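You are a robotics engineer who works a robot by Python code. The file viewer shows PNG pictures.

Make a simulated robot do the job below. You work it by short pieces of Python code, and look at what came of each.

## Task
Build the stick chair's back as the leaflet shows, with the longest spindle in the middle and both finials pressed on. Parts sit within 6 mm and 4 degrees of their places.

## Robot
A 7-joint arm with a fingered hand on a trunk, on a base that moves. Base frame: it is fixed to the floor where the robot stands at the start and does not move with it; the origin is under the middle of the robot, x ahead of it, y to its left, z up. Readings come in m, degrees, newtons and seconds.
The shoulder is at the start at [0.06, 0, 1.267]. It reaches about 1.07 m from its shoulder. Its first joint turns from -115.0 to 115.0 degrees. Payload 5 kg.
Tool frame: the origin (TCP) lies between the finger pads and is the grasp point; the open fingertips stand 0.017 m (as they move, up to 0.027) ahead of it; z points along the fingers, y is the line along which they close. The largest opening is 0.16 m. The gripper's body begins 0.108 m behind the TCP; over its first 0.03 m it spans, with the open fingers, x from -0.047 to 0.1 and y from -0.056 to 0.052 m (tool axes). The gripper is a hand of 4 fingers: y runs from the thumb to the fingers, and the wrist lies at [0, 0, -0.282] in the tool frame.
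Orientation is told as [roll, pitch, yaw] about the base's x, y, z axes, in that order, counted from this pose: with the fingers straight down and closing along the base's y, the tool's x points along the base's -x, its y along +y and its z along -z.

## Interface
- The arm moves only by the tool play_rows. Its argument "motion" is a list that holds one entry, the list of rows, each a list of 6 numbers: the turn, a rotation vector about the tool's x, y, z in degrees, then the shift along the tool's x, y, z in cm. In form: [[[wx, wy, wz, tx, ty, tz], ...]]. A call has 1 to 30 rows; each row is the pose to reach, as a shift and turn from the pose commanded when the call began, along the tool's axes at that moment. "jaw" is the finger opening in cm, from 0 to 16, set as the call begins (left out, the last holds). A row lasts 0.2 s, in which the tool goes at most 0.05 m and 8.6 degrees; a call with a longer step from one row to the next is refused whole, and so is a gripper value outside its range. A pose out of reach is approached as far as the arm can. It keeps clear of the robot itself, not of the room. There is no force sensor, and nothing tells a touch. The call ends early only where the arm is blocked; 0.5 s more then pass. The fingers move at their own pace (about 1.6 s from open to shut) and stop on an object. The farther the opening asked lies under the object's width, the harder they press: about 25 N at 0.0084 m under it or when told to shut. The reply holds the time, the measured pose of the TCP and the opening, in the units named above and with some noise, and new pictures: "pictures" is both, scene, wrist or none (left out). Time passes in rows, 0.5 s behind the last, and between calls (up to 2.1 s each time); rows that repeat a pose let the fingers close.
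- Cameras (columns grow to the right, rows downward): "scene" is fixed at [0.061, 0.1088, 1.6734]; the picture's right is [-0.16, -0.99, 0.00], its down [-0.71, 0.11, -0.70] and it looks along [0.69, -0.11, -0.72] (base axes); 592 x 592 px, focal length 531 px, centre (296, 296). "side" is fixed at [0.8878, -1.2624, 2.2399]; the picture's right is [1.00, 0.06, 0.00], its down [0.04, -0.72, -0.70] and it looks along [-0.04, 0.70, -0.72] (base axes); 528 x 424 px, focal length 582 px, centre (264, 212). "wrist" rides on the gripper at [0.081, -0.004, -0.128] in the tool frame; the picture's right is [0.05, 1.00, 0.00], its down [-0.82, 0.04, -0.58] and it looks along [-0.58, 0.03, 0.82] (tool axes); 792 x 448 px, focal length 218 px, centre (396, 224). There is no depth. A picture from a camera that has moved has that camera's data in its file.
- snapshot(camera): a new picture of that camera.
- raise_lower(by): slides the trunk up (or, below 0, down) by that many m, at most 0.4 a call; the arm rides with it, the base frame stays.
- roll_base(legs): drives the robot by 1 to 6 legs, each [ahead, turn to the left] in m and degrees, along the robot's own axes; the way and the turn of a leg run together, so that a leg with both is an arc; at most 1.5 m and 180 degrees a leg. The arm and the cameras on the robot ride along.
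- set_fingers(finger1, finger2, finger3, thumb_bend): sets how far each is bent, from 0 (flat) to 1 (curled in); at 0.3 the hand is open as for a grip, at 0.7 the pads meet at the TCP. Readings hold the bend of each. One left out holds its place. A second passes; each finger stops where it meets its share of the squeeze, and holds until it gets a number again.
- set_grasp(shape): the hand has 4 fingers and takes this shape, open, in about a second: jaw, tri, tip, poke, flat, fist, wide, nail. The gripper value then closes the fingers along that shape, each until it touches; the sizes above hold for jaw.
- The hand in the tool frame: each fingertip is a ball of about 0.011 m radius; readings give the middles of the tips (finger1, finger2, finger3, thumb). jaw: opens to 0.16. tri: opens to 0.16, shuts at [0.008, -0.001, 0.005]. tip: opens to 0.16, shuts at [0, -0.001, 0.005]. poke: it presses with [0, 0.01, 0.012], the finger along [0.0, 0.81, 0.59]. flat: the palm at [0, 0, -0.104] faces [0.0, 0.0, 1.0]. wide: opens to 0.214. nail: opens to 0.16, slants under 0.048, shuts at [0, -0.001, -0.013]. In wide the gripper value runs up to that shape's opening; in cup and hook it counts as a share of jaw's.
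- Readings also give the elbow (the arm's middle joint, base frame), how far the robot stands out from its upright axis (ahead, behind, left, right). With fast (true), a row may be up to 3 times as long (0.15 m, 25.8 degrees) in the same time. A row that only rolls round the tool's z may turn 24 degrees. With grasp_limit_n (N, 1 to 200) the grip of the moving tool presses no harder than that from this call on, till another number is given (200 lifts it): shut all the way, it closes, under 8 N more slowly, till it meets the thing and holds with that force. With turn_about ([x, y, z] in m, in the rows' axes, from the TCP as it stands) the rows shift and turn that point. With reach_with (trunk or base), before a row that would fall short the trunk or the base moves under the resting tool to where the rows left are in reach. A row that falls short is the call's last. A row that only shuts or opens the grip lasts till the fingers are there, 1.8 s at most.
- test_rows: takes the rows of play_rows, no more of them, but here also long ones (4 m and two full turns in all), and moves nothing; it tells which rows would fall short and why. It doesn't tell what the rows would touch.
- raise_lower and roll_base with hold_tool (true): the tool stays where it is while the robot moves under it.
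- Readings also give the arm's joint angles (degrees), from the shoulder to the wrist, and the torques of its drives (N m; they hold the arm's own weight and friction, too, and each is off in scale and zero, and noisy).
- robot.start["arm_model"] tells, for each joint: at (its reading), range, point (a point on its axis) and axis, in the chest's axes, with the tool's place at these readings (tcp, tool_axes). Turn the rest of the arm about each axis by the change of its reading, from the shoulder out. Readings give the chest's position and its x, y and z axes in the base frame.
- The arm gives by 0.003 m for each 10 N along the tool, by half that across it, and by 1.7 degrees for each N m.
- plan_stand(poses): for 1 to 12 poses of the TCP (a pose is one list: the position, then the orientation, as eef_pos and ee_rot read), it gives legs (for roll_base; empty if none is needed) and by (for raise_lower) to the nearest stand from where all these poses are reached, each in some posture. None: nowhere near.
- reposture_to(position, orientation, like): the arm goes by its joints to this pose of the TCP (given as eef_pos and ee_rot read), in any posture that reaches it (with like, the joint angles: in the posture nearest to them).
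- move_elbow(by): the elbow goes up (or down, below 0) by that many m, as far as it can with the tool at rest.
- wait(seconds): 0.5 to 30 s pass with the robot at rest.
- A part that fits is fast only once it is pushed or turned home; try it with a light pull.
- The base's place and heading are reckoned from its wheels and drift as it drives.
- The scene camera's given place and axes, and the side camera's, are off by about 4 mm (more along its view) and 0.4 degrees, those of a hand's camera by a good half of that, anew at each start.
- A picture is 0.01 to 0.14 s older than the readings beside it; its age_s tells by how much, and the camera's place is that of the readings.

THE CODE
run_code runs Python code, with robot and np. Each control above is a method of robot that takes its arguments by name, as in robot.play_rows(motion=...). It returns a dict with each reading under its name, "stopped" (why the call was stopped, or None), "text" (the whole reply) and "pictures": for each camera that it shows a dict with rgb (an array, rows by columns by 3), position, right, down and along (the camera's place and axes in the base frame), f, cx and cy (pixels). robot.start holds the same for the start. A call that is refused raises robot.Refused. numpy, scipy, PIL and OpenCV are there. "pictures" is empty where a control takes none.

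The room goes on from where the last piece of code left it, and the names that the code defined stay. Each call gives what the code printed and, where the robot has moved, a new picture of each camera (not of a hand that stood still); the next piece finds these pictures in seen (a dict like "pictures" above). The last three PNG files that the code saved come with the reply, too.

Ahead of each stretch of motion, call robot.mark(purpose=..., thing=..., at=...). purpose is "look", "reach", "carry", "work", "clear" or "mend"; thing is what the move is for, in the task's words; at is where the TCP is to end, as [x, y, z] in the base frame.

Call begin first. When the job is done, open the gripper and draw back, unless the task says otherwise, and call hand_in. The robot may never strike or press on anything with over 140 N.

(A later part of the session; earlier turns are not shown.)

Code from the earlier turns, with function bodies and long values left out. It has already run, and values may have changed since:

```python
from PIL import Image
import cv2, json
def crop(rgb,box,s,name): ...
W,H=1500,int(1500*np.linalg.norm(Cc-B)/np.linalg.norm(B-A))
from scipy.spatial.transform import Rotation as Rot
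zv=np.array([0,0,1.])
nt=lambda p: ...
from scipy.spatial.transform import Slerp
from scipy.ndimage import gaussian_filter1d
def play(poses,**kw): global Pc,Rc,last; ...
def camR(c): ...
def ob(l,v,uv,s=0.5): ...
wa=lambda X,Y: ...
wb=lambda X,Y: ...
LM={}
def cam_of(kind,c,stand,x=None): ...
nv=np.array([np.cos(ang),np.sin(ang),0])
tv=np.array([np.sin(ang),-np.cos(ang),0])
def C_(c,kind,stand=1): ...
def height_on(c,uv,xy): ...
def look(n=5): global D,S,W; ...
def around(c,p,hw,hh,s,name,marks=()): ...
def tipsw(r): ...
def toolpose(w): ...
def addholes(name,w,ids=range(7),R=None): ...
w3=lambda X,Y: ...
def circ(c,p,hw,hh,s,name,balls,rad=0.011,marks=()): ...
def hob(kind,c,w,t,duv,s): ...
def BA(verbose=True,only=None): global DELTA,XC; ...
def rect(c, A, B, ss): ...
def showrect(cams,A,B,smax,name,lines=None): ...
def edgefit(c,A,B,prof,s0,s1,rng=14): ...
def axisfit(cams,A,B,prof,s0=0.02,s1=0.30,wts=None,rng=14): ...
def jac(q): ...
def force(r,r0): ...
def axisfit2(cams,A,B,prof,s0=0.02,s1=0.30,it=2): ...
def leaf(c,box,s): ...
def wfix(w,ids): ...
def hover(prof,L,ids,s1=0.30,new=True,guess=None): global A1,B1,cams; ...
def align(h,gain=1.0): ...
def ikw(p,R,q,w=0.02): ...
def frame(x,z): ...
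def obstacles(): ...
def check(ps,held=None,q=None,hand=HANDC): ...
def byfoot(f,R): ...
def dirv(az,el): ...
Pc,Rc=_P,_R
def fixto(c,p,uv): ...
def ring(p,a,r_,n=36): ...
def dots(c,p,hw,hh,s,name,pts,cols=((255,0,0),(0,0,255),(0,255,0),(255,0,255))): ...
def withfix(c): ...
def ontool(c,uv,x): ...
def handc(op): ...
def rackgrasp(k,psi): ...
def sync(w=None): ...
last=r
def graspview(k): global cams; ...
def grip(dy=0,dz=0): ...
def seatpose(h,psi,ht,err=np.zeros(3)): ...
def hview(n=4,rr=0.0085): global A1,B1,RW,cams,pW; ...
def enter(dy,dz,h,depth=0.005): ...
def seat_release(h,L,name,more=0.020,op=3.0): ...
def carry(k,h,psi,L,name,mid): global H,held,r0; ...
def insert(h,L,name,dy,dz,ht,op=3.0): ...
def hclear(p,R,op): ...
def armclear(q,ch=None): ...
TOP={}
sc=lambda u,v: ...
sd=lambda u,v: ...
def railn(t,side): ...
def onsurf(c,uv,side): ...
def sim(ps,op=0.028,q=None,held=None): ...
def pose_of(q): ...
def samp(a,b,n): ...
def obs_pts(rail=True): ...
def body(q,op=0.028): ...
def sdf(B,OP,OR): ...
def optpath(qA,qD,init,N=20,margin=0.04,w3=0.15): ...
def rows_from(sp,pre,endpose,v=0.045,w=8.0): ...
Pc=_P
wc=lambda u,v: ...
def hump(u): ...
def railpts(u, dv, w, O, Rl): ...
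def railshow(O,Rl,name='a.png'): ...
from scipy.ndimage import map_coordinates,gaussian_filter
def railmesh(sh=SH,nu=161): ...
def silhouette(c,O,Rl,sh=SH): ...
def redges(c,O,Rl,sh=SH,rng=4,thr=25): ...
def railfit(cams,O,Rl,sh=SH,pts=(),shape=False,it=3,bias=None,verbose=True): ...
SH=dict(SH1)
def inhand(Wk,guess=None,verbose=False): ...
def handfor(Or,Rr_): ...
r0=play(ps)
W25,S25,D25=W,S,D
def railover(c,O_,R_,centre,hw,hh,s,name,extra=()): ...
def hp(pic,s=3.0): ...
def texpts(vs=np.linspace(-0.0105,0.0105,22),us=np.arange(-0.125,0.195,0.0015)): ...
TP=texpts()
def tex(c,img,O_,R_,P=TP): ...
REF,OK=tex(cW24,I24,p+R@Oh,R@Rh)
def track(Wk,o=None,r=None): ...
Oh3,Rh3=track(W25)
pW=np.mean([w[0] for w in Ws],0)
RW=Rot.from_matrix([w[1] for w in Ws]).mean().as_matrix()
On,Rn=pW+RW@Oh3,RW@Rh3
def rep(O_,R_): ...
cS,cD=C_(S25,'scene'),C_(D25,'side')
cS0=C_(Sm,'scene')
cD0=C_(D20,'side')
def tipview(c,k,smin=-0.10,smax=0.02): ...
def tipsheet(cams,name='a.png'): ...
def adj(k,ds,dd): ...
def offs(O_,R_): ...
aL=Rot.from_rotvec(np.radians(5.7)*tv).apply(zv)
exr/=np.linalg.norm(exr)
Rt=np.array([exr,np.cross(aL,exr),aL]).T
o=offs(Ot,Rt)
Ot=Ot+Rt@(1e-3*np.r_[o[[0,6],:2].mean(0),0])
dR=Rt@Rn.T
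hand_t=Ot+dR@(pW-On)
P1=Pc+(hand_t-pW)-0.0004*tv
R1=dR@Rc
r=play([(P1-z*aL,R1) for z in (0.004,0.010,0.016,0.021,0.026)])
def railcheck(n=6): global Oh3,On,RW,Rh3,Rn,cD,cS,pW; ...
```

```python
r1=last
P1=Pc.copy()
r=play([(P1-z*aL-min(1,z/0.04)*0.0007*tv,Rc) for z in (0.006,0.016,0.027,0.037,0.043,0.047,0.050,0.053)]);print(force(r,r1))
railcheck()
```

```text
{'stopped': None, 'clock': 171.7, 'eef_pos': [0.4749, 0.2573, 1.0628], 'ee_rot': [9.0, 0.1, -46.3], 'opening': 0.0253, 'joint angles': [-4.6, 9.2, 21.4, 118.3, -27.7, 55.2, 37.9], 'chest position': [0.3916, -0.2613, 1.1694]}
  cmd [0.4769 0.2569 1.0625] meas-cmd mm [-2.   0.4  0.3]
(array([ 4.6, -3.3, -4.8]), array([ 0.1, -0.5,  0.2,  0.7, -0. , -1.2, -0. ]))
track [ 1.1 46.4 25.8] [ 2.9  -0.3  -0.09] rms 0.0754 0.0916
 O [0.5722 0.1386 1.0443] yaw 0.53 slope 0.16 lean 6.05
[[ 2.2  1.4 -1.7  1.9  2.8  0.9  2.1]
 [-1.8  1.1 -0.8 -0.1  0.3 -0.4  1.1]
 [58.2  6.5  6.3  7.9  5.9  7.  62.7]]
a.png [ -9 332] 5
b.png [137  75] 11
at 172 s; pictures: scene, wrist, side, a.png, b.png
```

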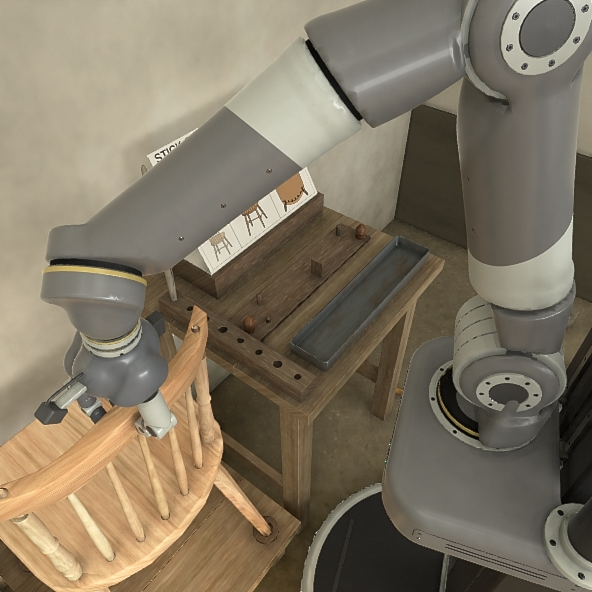

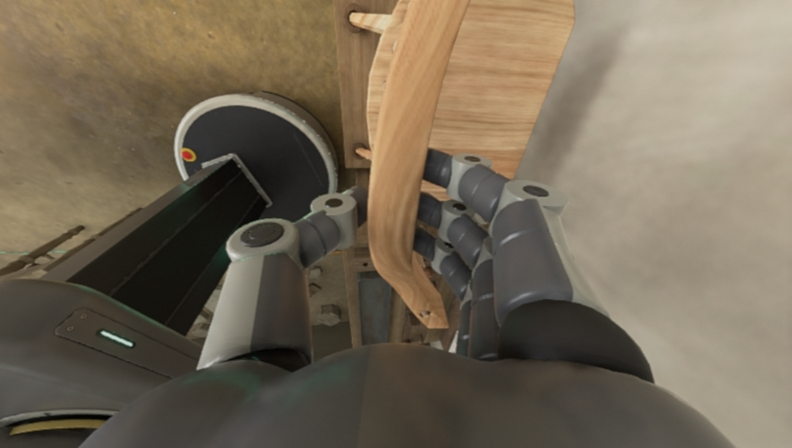

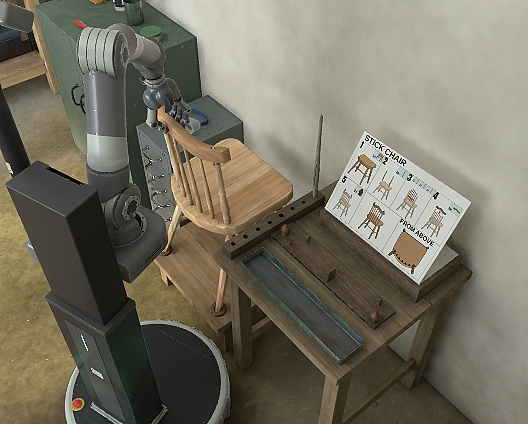

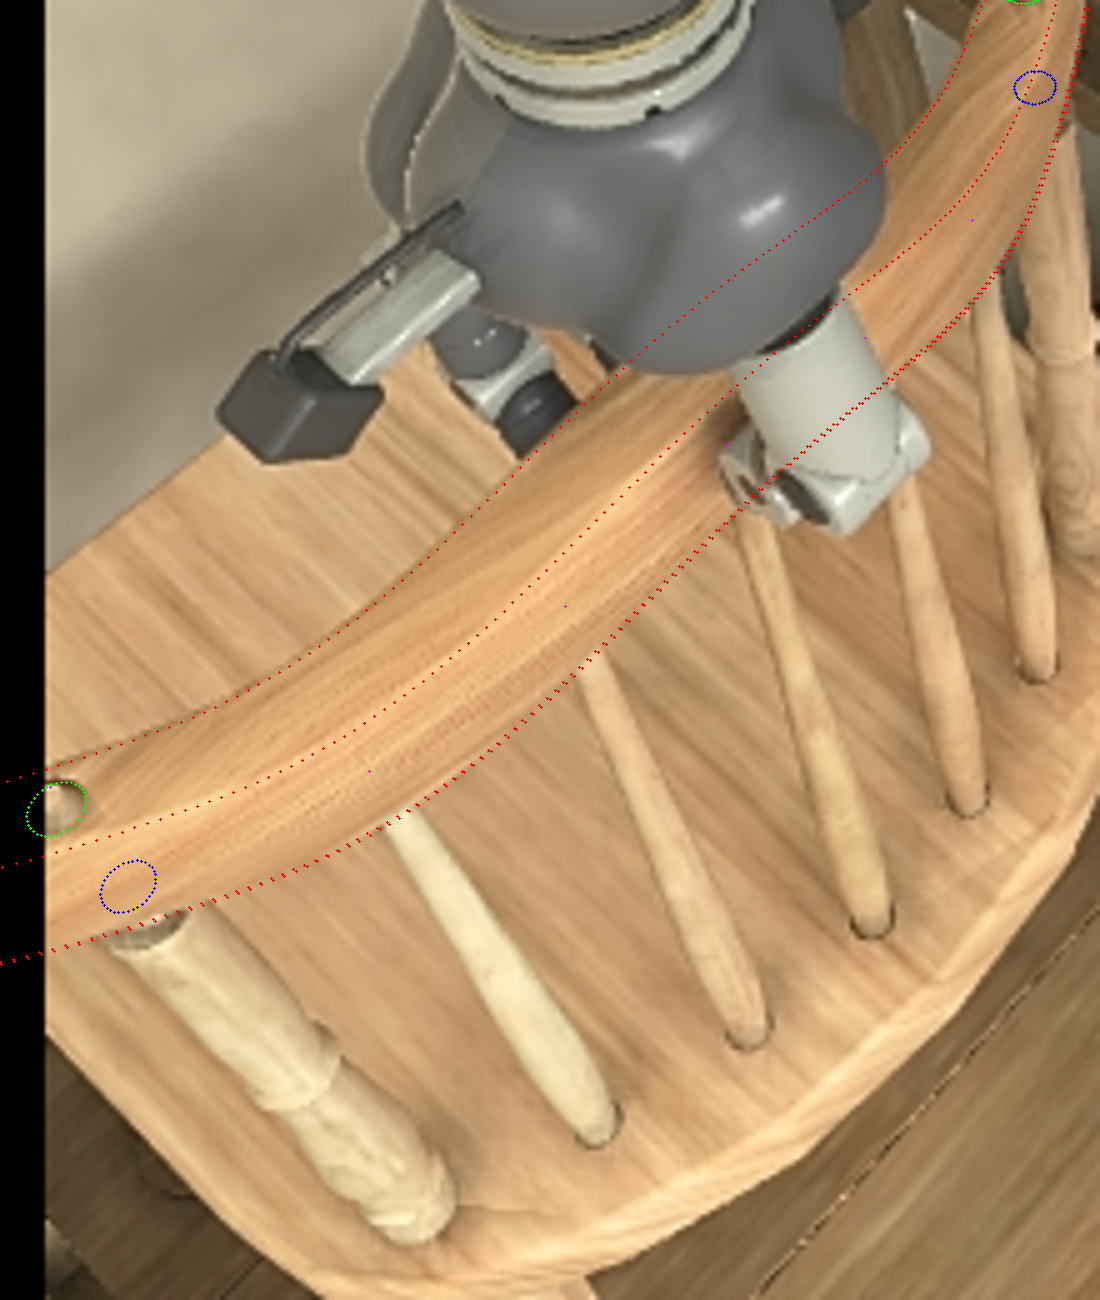

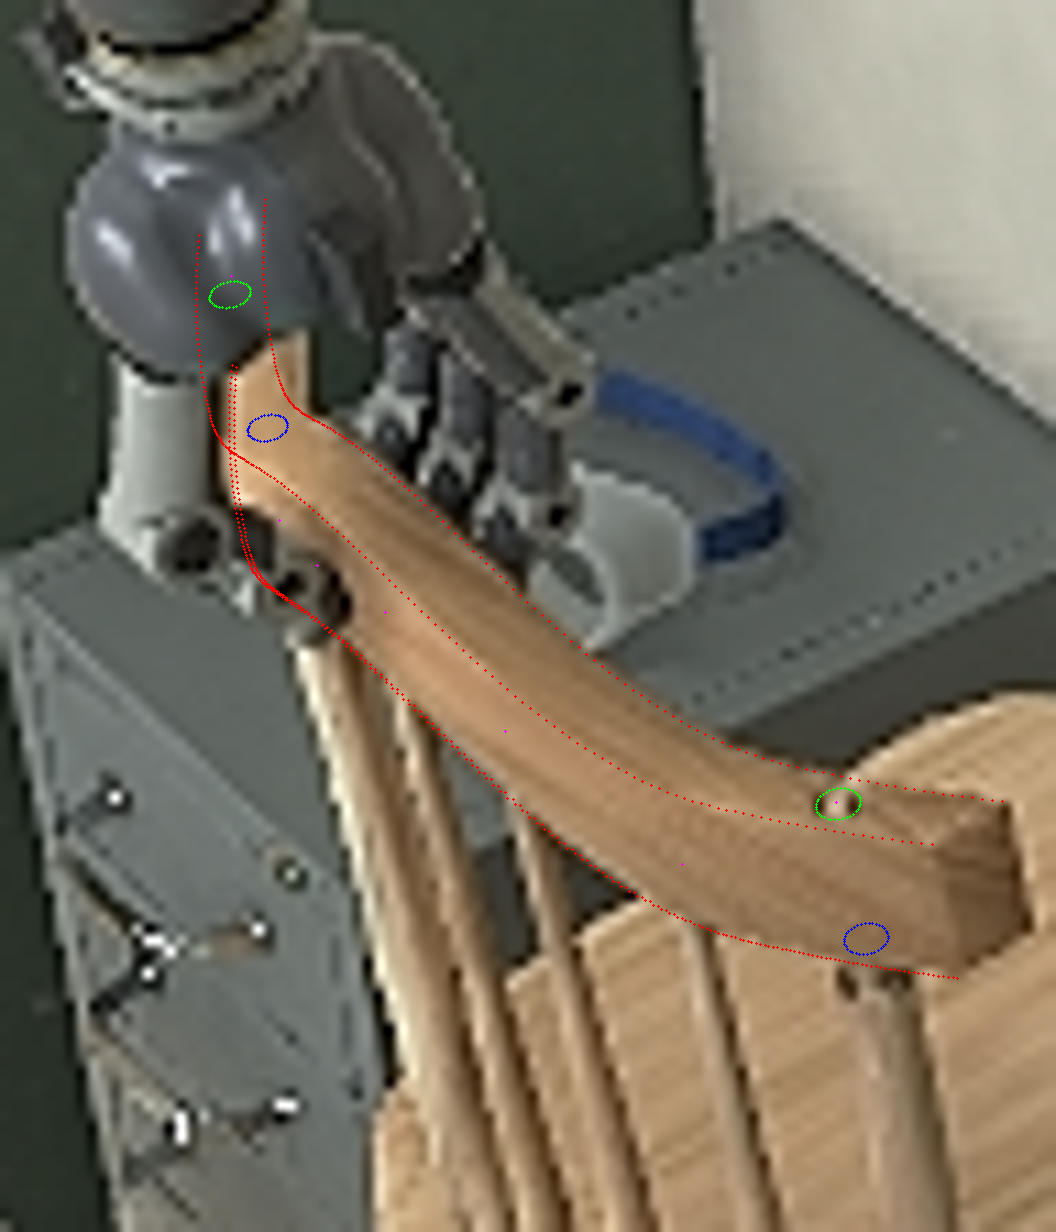

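```python
r2=last
P1=Pc.copy()
r=play([(P1-z*aL+min(1,z/0.012)*(0.0008*tv+0.0005*nv),Rc) for z in (0.003,0.007,0.011,0.015,0.018,0.020)]);print(force(r,r2),r['fingertips'])
railcheck()
```

```text
{'stopped': None, 'clock': 173.1, 'eef_pos': [0.4757, 0.2577, 1.0526], 'ee_rot': [9.4, 0.5, -46.2], 'opening': 0.0263, 'joint angles': [-4.8, 10.2, 21.1, 119.2, -27.9, 52.4, 39.6], 'chest position': [0.3911, -0.2631, 1.1694]}
  cmd [0.4792 0.258  1.0426] meas-cmd mm [-3.5 -0.3 10. ]
(array([-3.1, -3.1, 20.3]), array([-0.4, -0. , -0.3,  0. , -0.1, -0. ,  0.1])) [[0.0297, 0.0224, 0.005], [0.0003, 0.0237, 0.0057], [-0.0306, 0.0229, 0.0046], [0.0008, -0.024, 0.004]]
track [ 1.9 46.4 18.6] [ 2.91 -1.26 -0.05] rms 0.075 0.0916
 O [0.5723 0.1362 1.041 ] yaw 0.51 slope 0.77 lean 6.58
[[ 4.7  3.4  0.5  4.4  5.   3.   4.6]
 [-1.7  0.8 -0.8  0.2  0.4 -0.5  1.5]
 [59.8  8.8  9.5 11.6 10.1 11.7 67.8]]
a.png [ -9 335] 5
b.png [136  75] 11
at 173 s; pictures: scene, wrist, side, a.png, b.png
```

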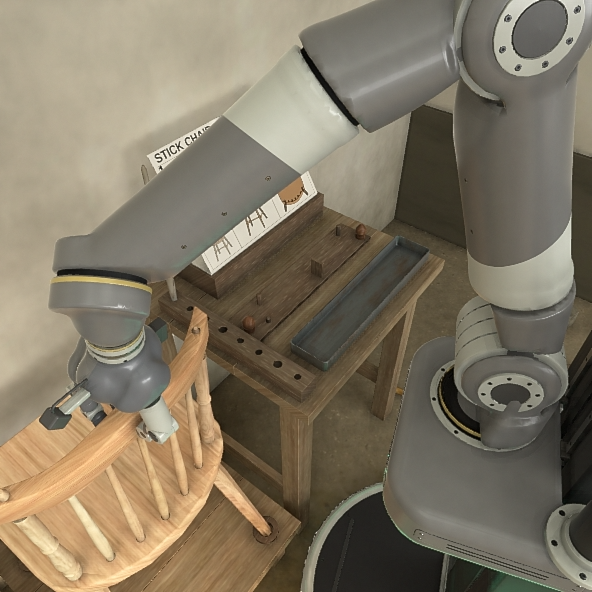

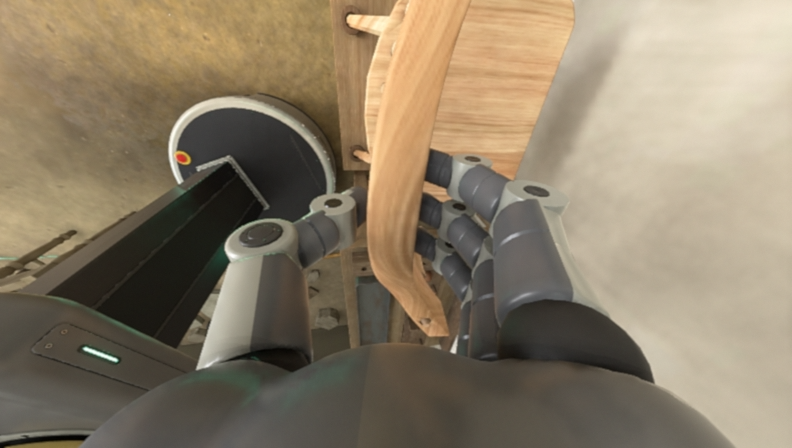

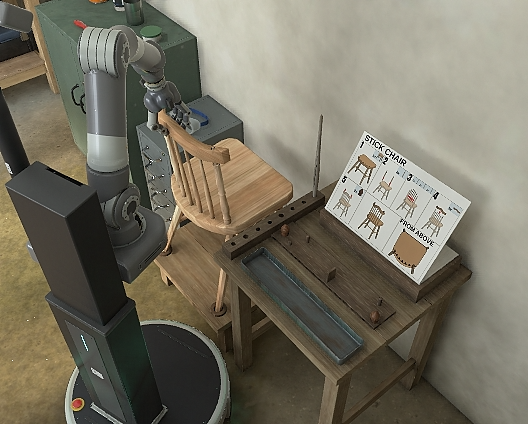

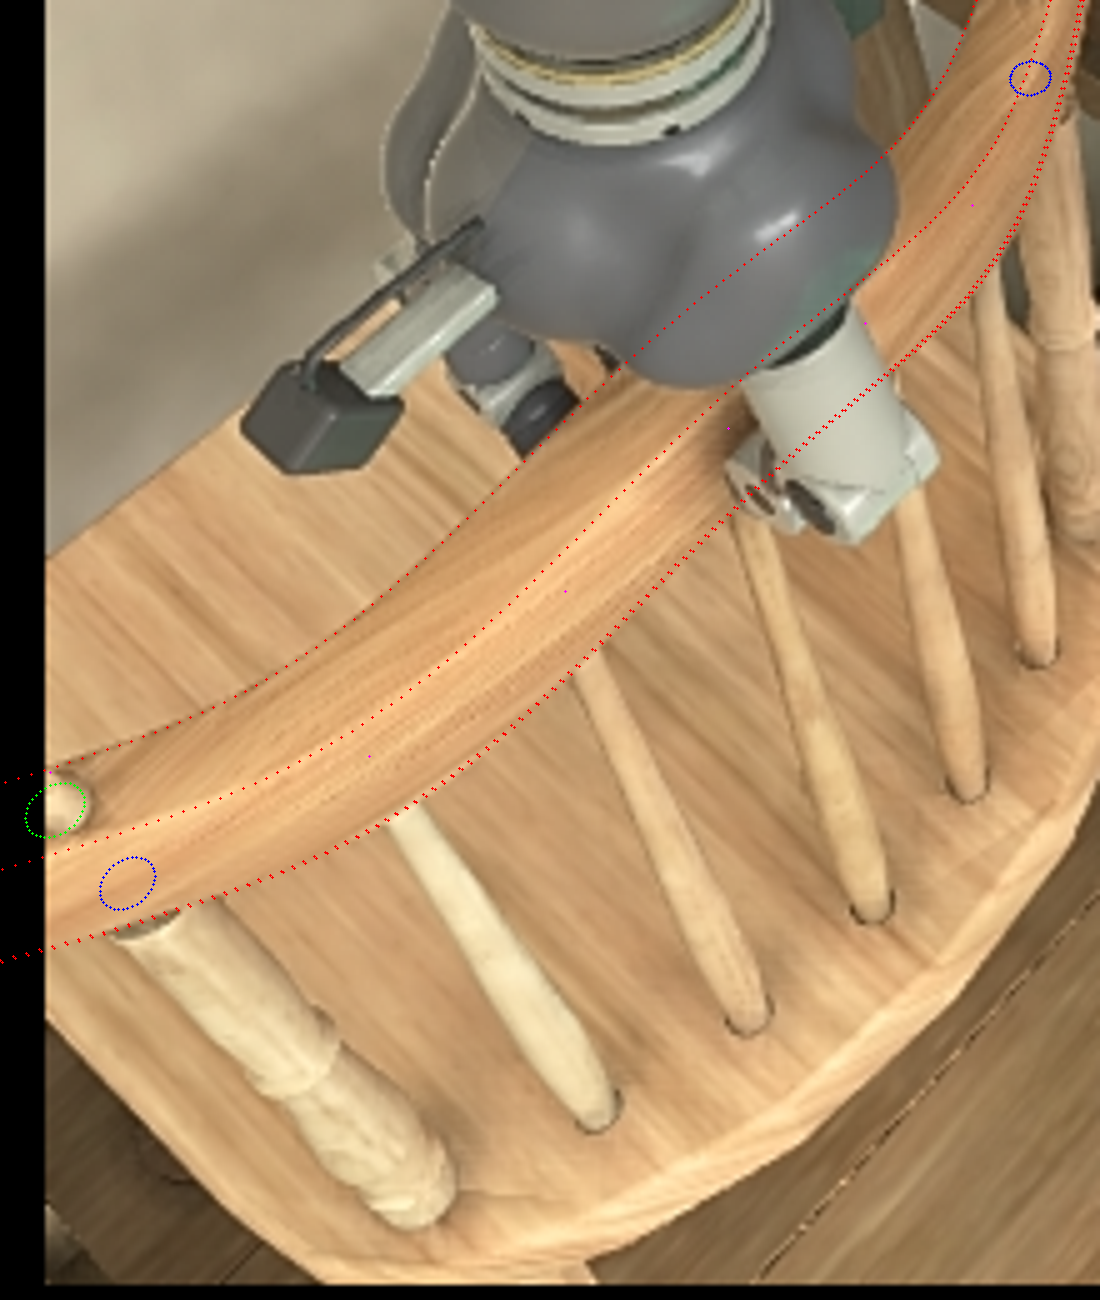

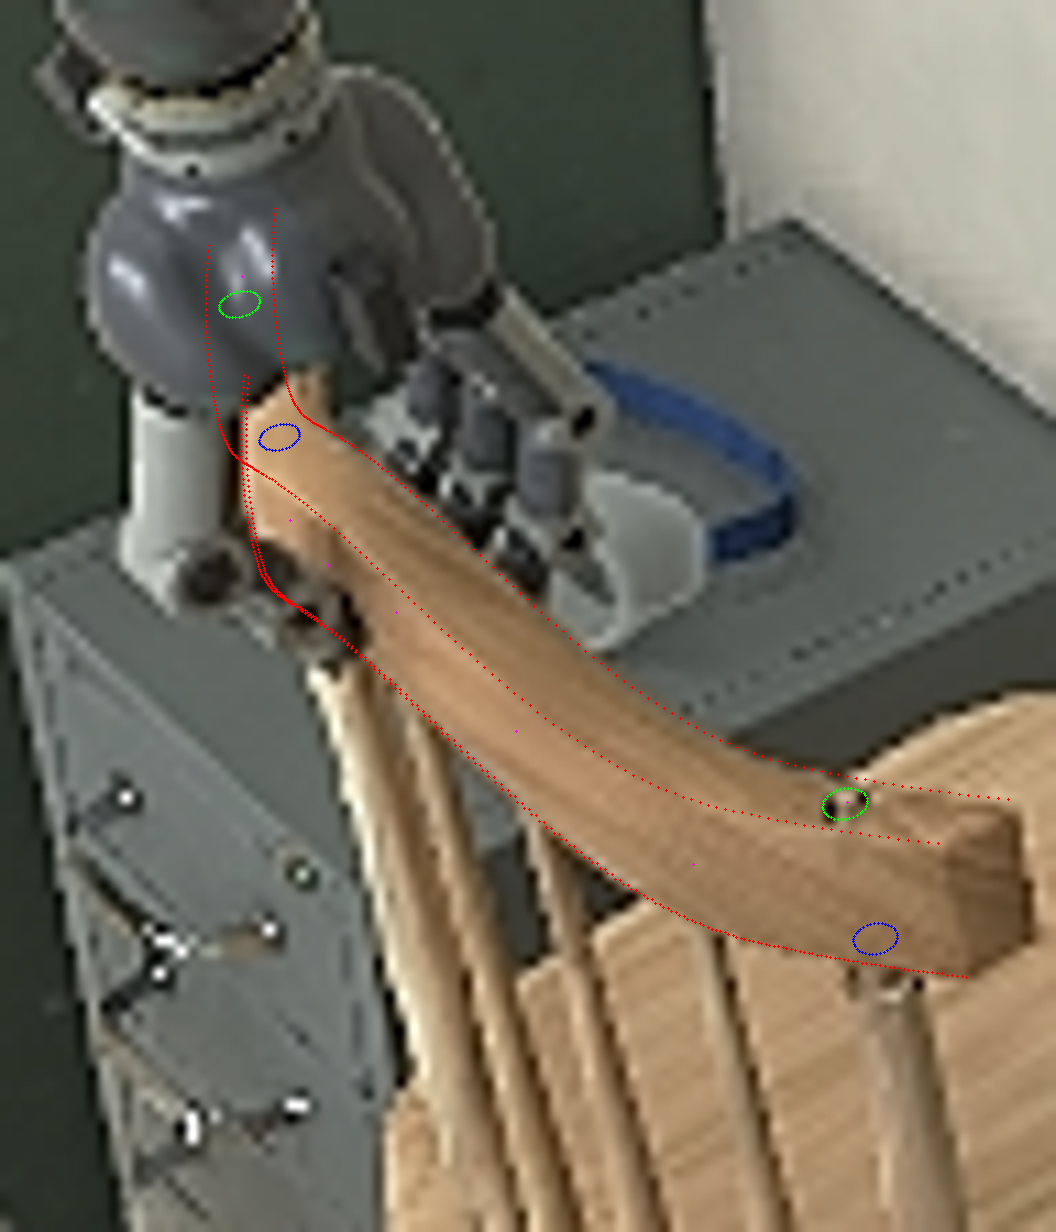

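```python
look(12);W27,S27,D27=W,S,D;cS,cD=C_(S,'scene'),C_(D,'side')
def tipview2(c,k,s0=0.18,s1=0.40):
    A=LM[k];B=TOP[k];ss=np.arange(s0,s1,0.00025)[:880];J,ok,e=rect(c,A,B,ss)
    m=J.shape[1]//2;J=np.clip(J[:,m-70:m+71],0,255).astype(np.uint8);J=cv2.resize(J,(212,660));m=106
    J[::6,m]=(255,0,0)
    for o in (-36,36):J[::12,m+o]=(0,0,255)
    J[int((np.linalg.norm(B-A)-s0)/0.22*660),::4]=(0,255,0);return J[::-1]
Image.fromarray(np.vstack([np.hstack([tipview2(c,f'H{i}') for i in range(7)]) for c in (cS0,cS)])).save('a.png')
Image.fromarray(np.vstack([np.hstack([tipview2(c,f'H{i}') for i in range(7)]) for c in (cD0,cD)])).save('b.png')
crop(S['rgb'],(0,295,230,592),5,'c.png')
```

```text
at 173 s; pictures: a.png, b.png, c.png
```

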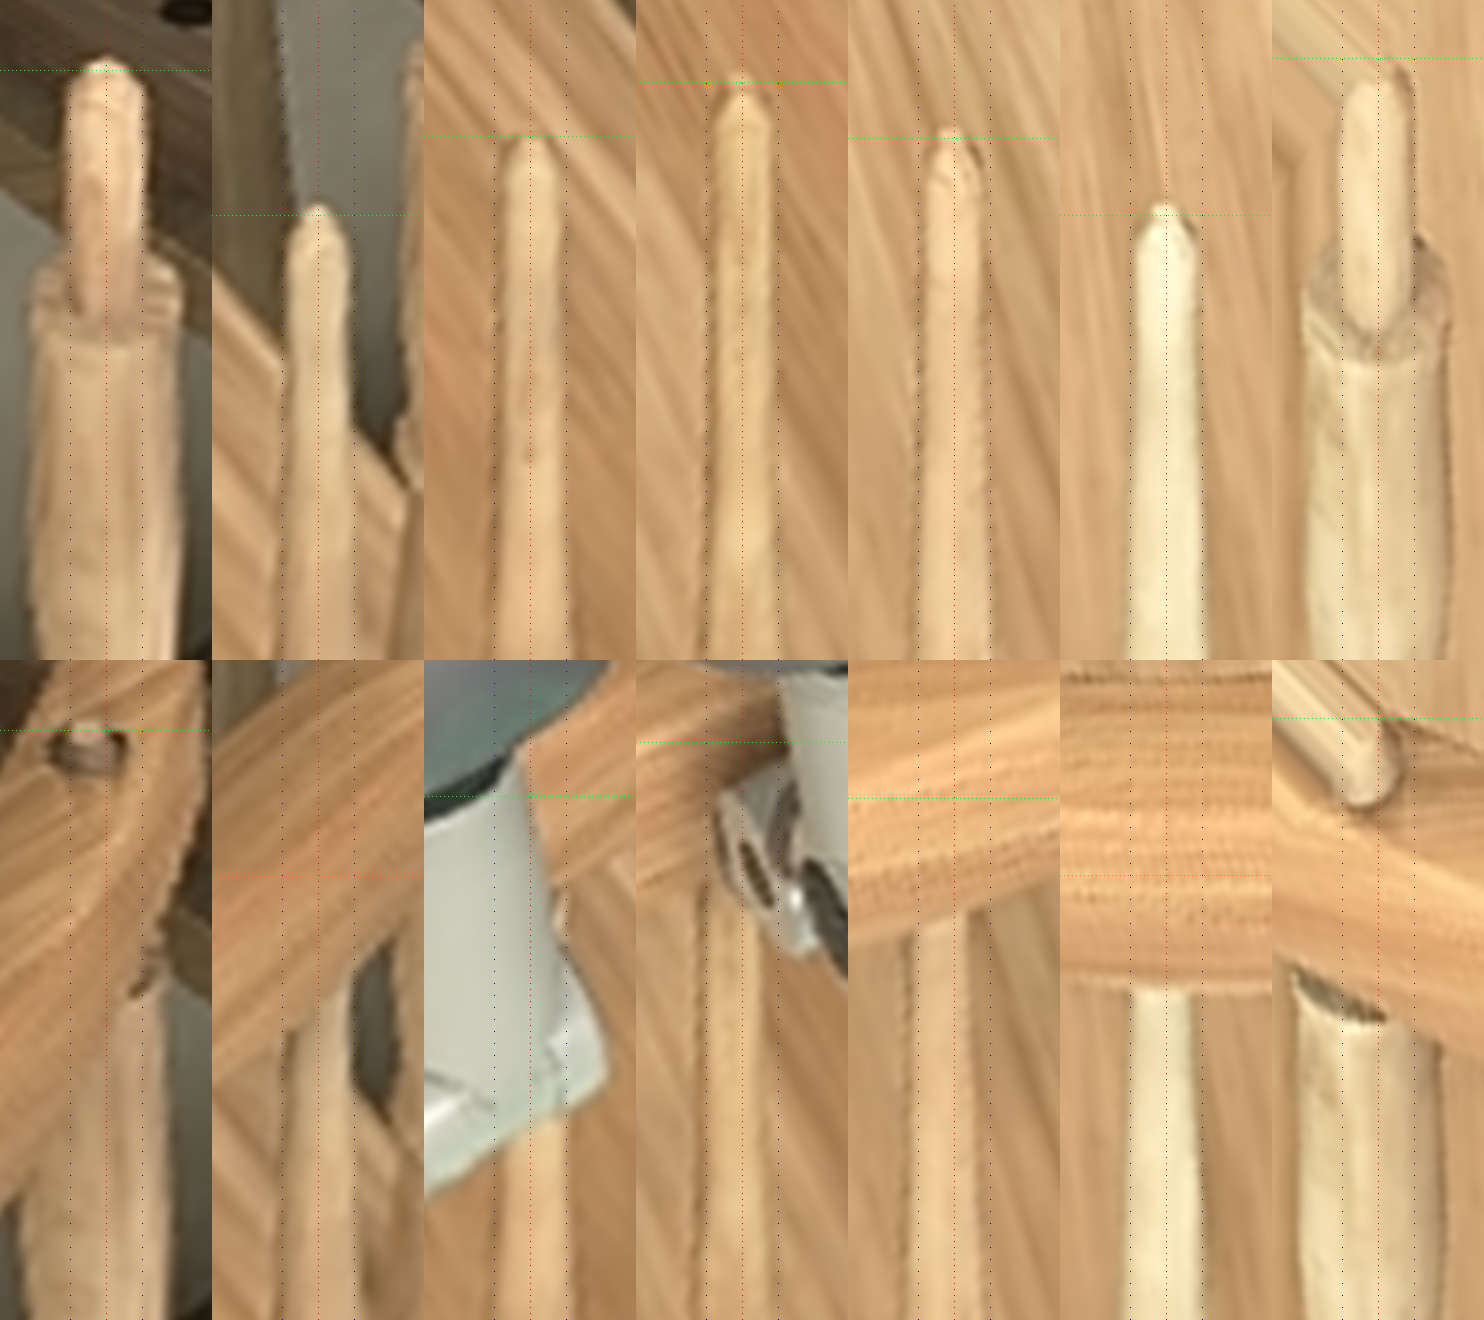

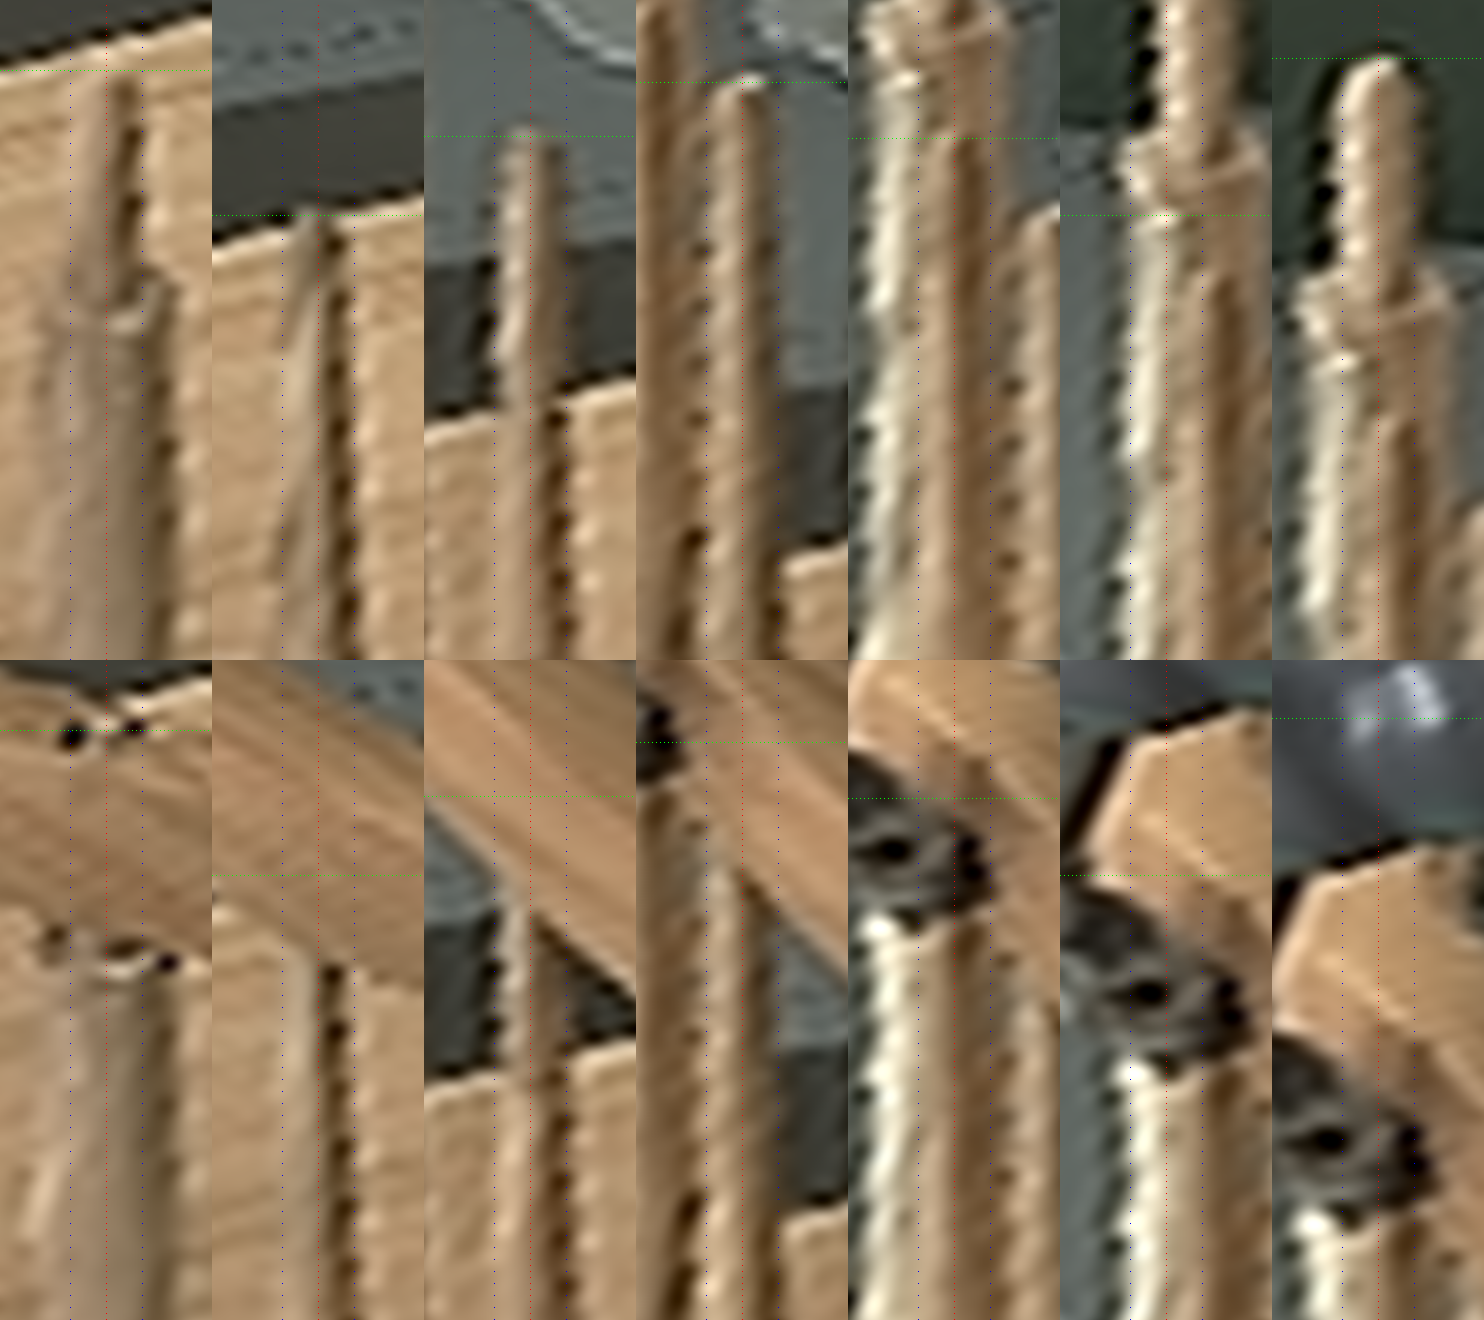

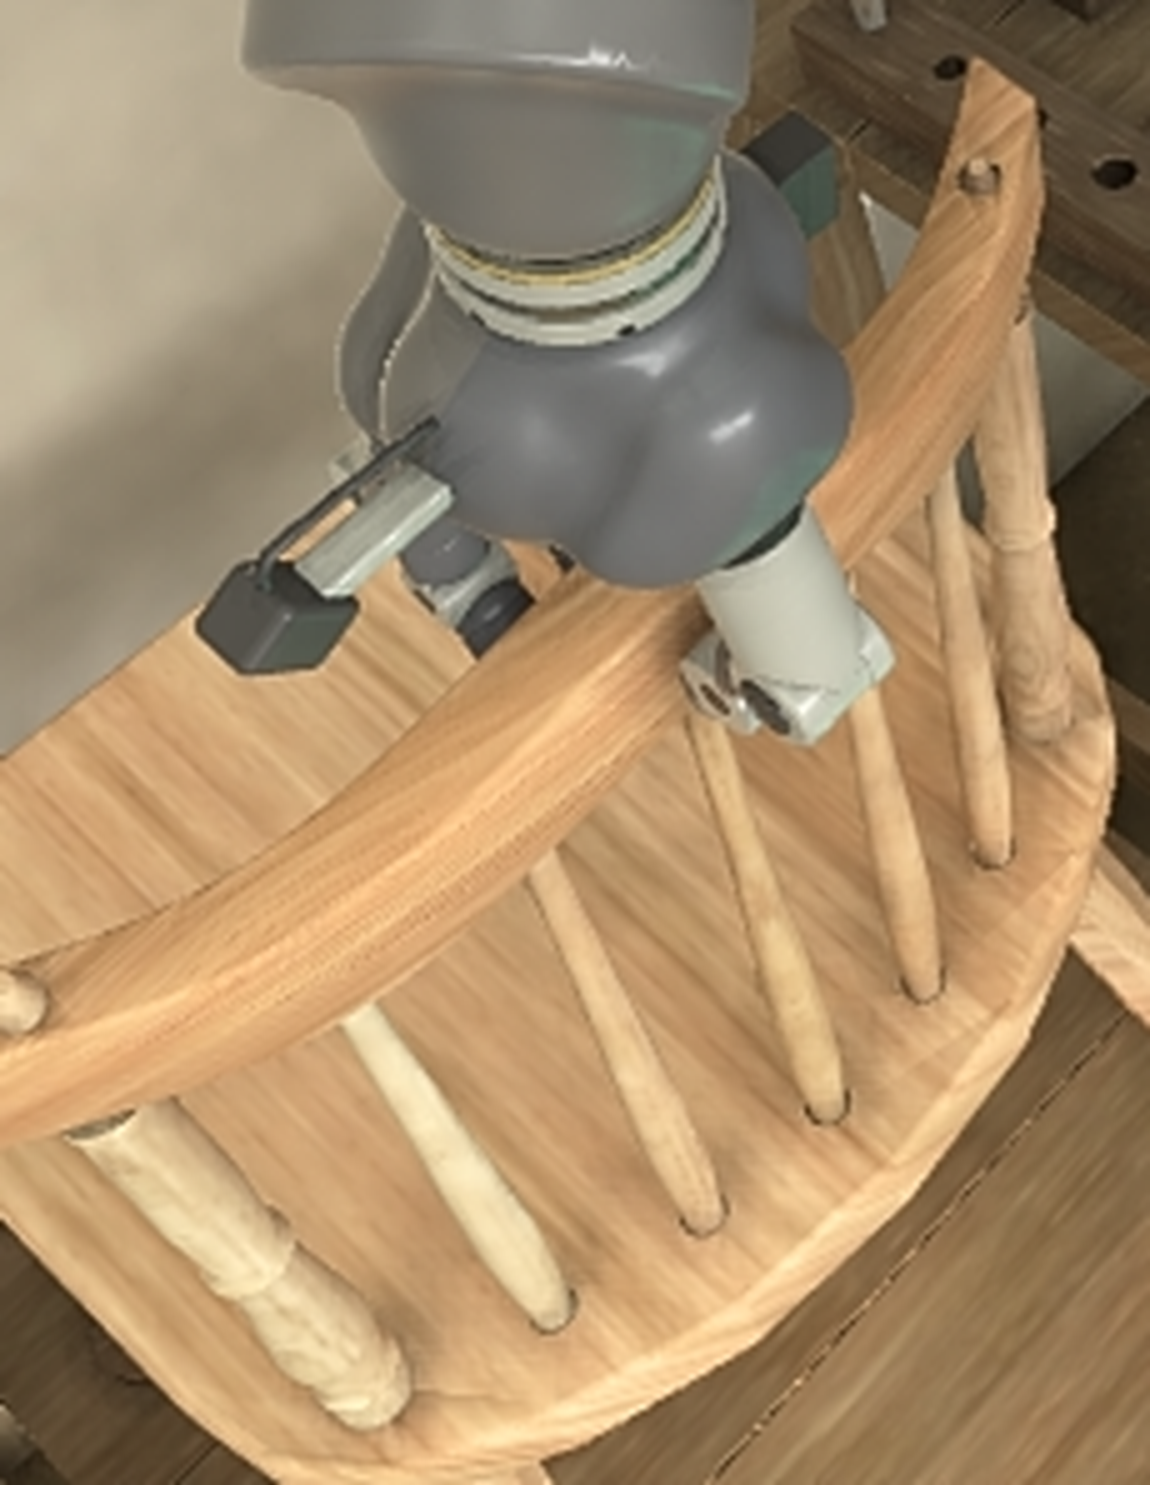

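```python
OK=OK&~((TP[:,0,0]>0.143)&(TP[:,0,0]<0.19))
Oh3,Rh3=track(W27,Oh3,Rh3);pW,RW=toolpose(W27);On,Rn=pW+RW@Oh3,RW@Rh3;rep(On,Rn)
# edge fit with either polarity, referred to the free-hanging picture
def redges2(c,O,Rl,rng=2.5):
    M,uv,sil=silhouette(c,O,Rl,SH);Lab=cv2.cvtColor(np.clip(c['f32'],0,255).astype(np.float32)/255,cv2.COLOR_RGB2Lab)*np.array([1,2,1.5],np.float32);s=np.arange(-rng-2,rng+2.01,0.25);out=[]
    for i,j,n2 in sil:
        tg=np.array([-n2[1],n2[0]]);prof=0
        for d in (-2,-1,0,1,2):
            P_=uv[i,j]+d*tg+s[:,None]*n2-0.5;prof=prof+np.stack([map_coordinates(Lab[...,k],[P_[:,1],P_[:,0]],order=1) for k in range(3)],1)/5
        g=np.linalg.norm(gaussian_filter1d(prof,2,axis=0,order=1),axis=1)*4;k=8+np.argmax(g[8:-8])
        if k in (8,len(s)-9) or g[k]<3 or prof[k-7,2]<30:continue
        out.append((i,j,n2,uv[i,j]+(s[k]+0.125*(g[k-1]-g[k+1])/(g[k-1]-2*g[k]+g[k+1]+1e-9))*n2))
    return out
_re=redges
def fit2(cams,O_,R_,pts=()):
    global redges
    redges=lambda c,O,Rl,sh,rng:redges2(c,O,Rl)
    try: return railfit(cams,O_,R_,SH,pts=pts,it=4)[:2]
    finally: redges=_re
p,R=toolpose(W25);o25,r25=track(W25);rep(p+R@o25,R@r25)
f25=fit2([C_(S25,'scene'),C_(D25,'side')],p+R@o25,R@r25)
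f27=fit2([cS,cD],On,Rn)
railover(cS,*f27,f27[0]+Rn@[0,-0.02,-0.03],120,130,5,'a.png');railover(cD,*f27,f27[0]+[0,0,-0.03],48,56,11,'b.png')
```

```text
track [ 1.7 46.4 19. ] [ 2.92 -1.27 -0.  ] rms 0.0169 0.0371
 O [0.5724 0.1363 1.0405] yaw 0.46 slope 0.78 lean 6.57
track [ 0.9 47.2 26.2] [ 2.97 -0.18  0.19] rms 0.0138 0.0371
 O [0.5612 0.142  1.1213] yaw 0.32 slope 0.09 lean 5.35
 n 109 med 0.05 mad 0.10
 n 102 med 0.02 mad 0.08
 O [0.5625 0.1425 1.1204] yaw -0.07 slope 0.38 lean 5.05 []
 n 102 med 0.06 mad 0.13
 n 85 med 0.04 mad 0.10
 O [0.574  0.1373 1.0381] yaw -0.26 slope 1.63 lean 6.48 []
a.png [  3 292] 5
b.png [137  76] 11
at 173 s; pictures: a.png, b.png
```

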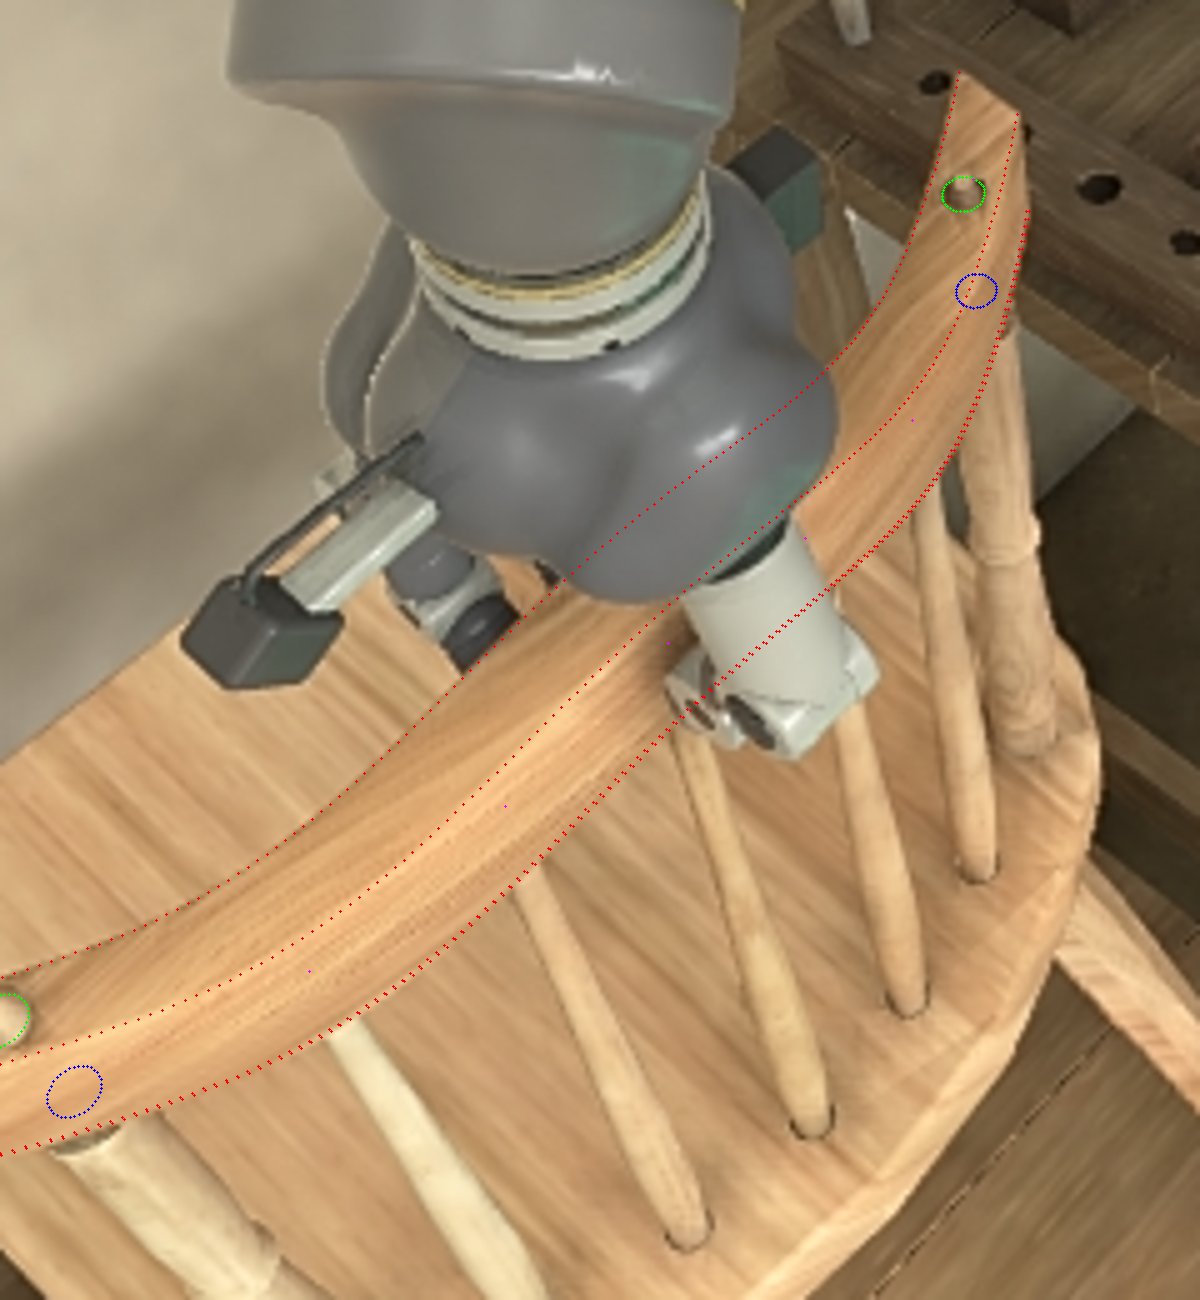

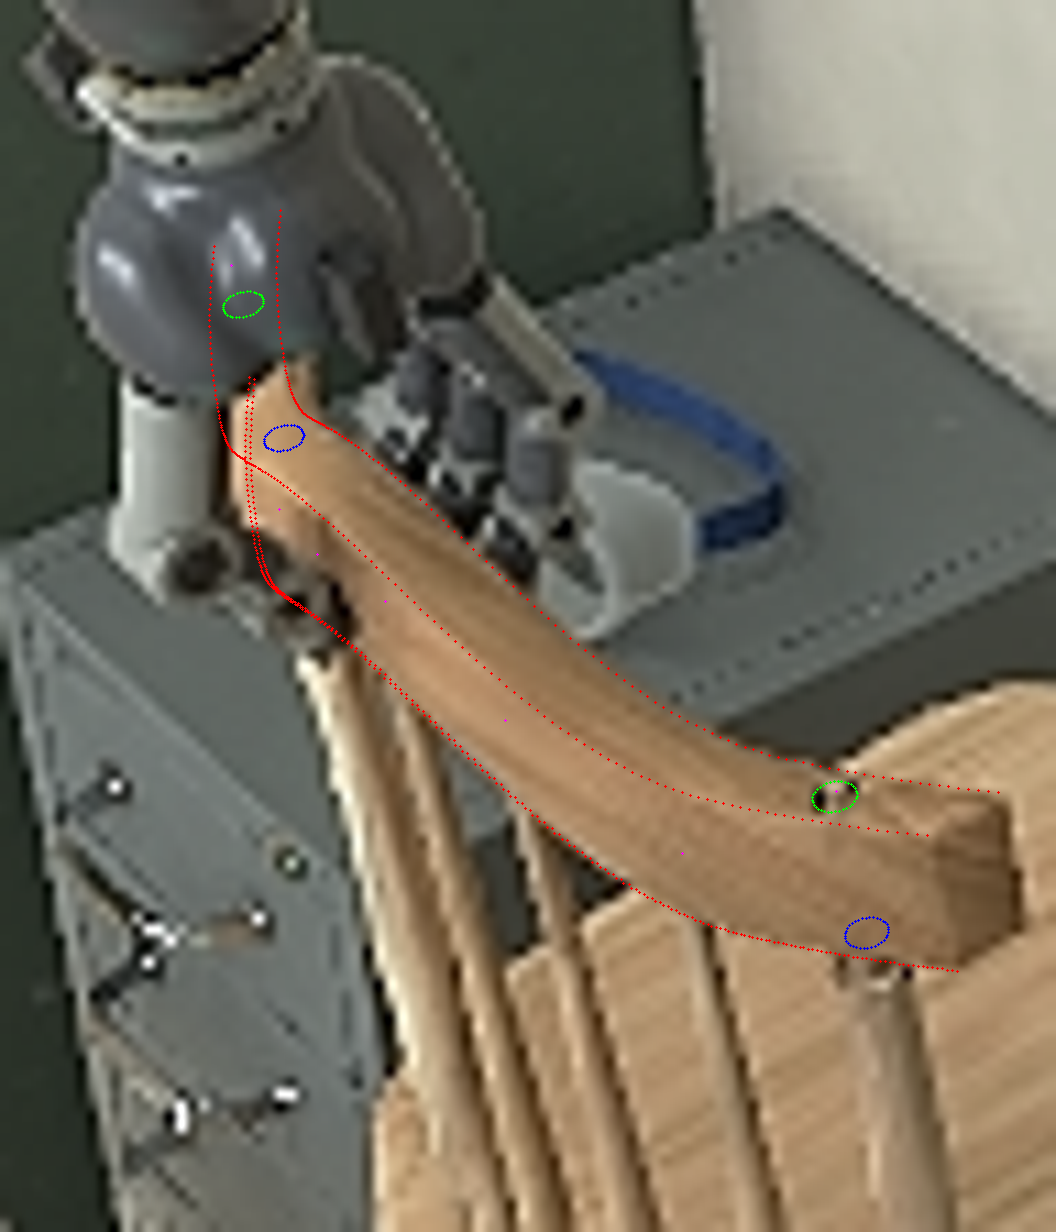

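```python
robot.mark(purpose='mend',thing='crest rail',at=list(Pc+0.0*aL))
dR=Rot.from_rotvec(np.radians(-0.85)*tv).as_matrix()@Rot.from_rotvec(np.radians(-0.9)*np.cross(tv,zv)).as_matrix()
print('check slope sign',(dR@tv)[2],nt(dR@aL))
a5=Rot.from_rotvec(np.radians(5.2)*tv).apply(zv)
Pu=Pc+0.014*aL;piv=Pu+Rc@Oh3
Pn=piv+dR@(Pu-piv)+0.003*nv+0.0012*tv;Rn_=dR@Rc
half=Slerp([0,1],Rot.from_matrix([Rc,Rn_]))(0.5).as_matrix()
r=play([(Pc+0.007*aL,Rc),(Pc+0.012*aL,Rc),((Pu+Pn)/2,half),(Pn,Rn_)]+[(Pn-z*a5,Rn_) for z in (0.002,0.005,0.008,0.011)]);print(force(r,r2),r['fingertips'])
railcheck()
```

```text
check slope sign -0.015705588862528905 [-0.0845  0.0156  0.9963]
{'stopped': None, 'clock': 175.2, 'eef_pos': [0.4787, 0.257, 1.0471], 'ee_rot': [7.9, 1.0, -46.3], 'opening': 0.0244, 'joint angles': [-3.7, 10.9, 20.8, 118.9, -25.9, 52.4, 37.1], 'chest position': [0.3926, -0.2616, 1.1699]}
  cmd [0.4822 0.2589 1.0463] meas-cmd mm [-3.5 -1.9  0.8]
(array([0.1, 0.1, 1.4]), array([ 0.2,  0.1,  0.2, -0.1, -0. ,  0.2,  0. ])) [[0.0305, 0.0239, 0.0058], [0.0003, 0.0237, 0.0057], [-0.0299, 0.0235, 0.0063], [-0.0001, -0.0233, 0.0036]]
track [ 1.6 47.3 21.3] [ 2.97 -1.2  -0.03] rms 0.0191 0.0371
 O [0.5771 0.1404 1.0313] yaw 0.40 slope 0.27 lean 4.91
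[[ 0.4 -0.4 -3.5  0.2  1.  -0.9  0.3]
 [-5.2 -1.6 -4.2 -3.9 -3.2 -3.6 -3.1]
 [71.2 19.1 18.6 20.2 18.4 20.  76.5]]
a.png [ -7 334] 5
b.png [139  77] 11
at 175 s; pictures: scene, wrist, side, a.png, b.png
```

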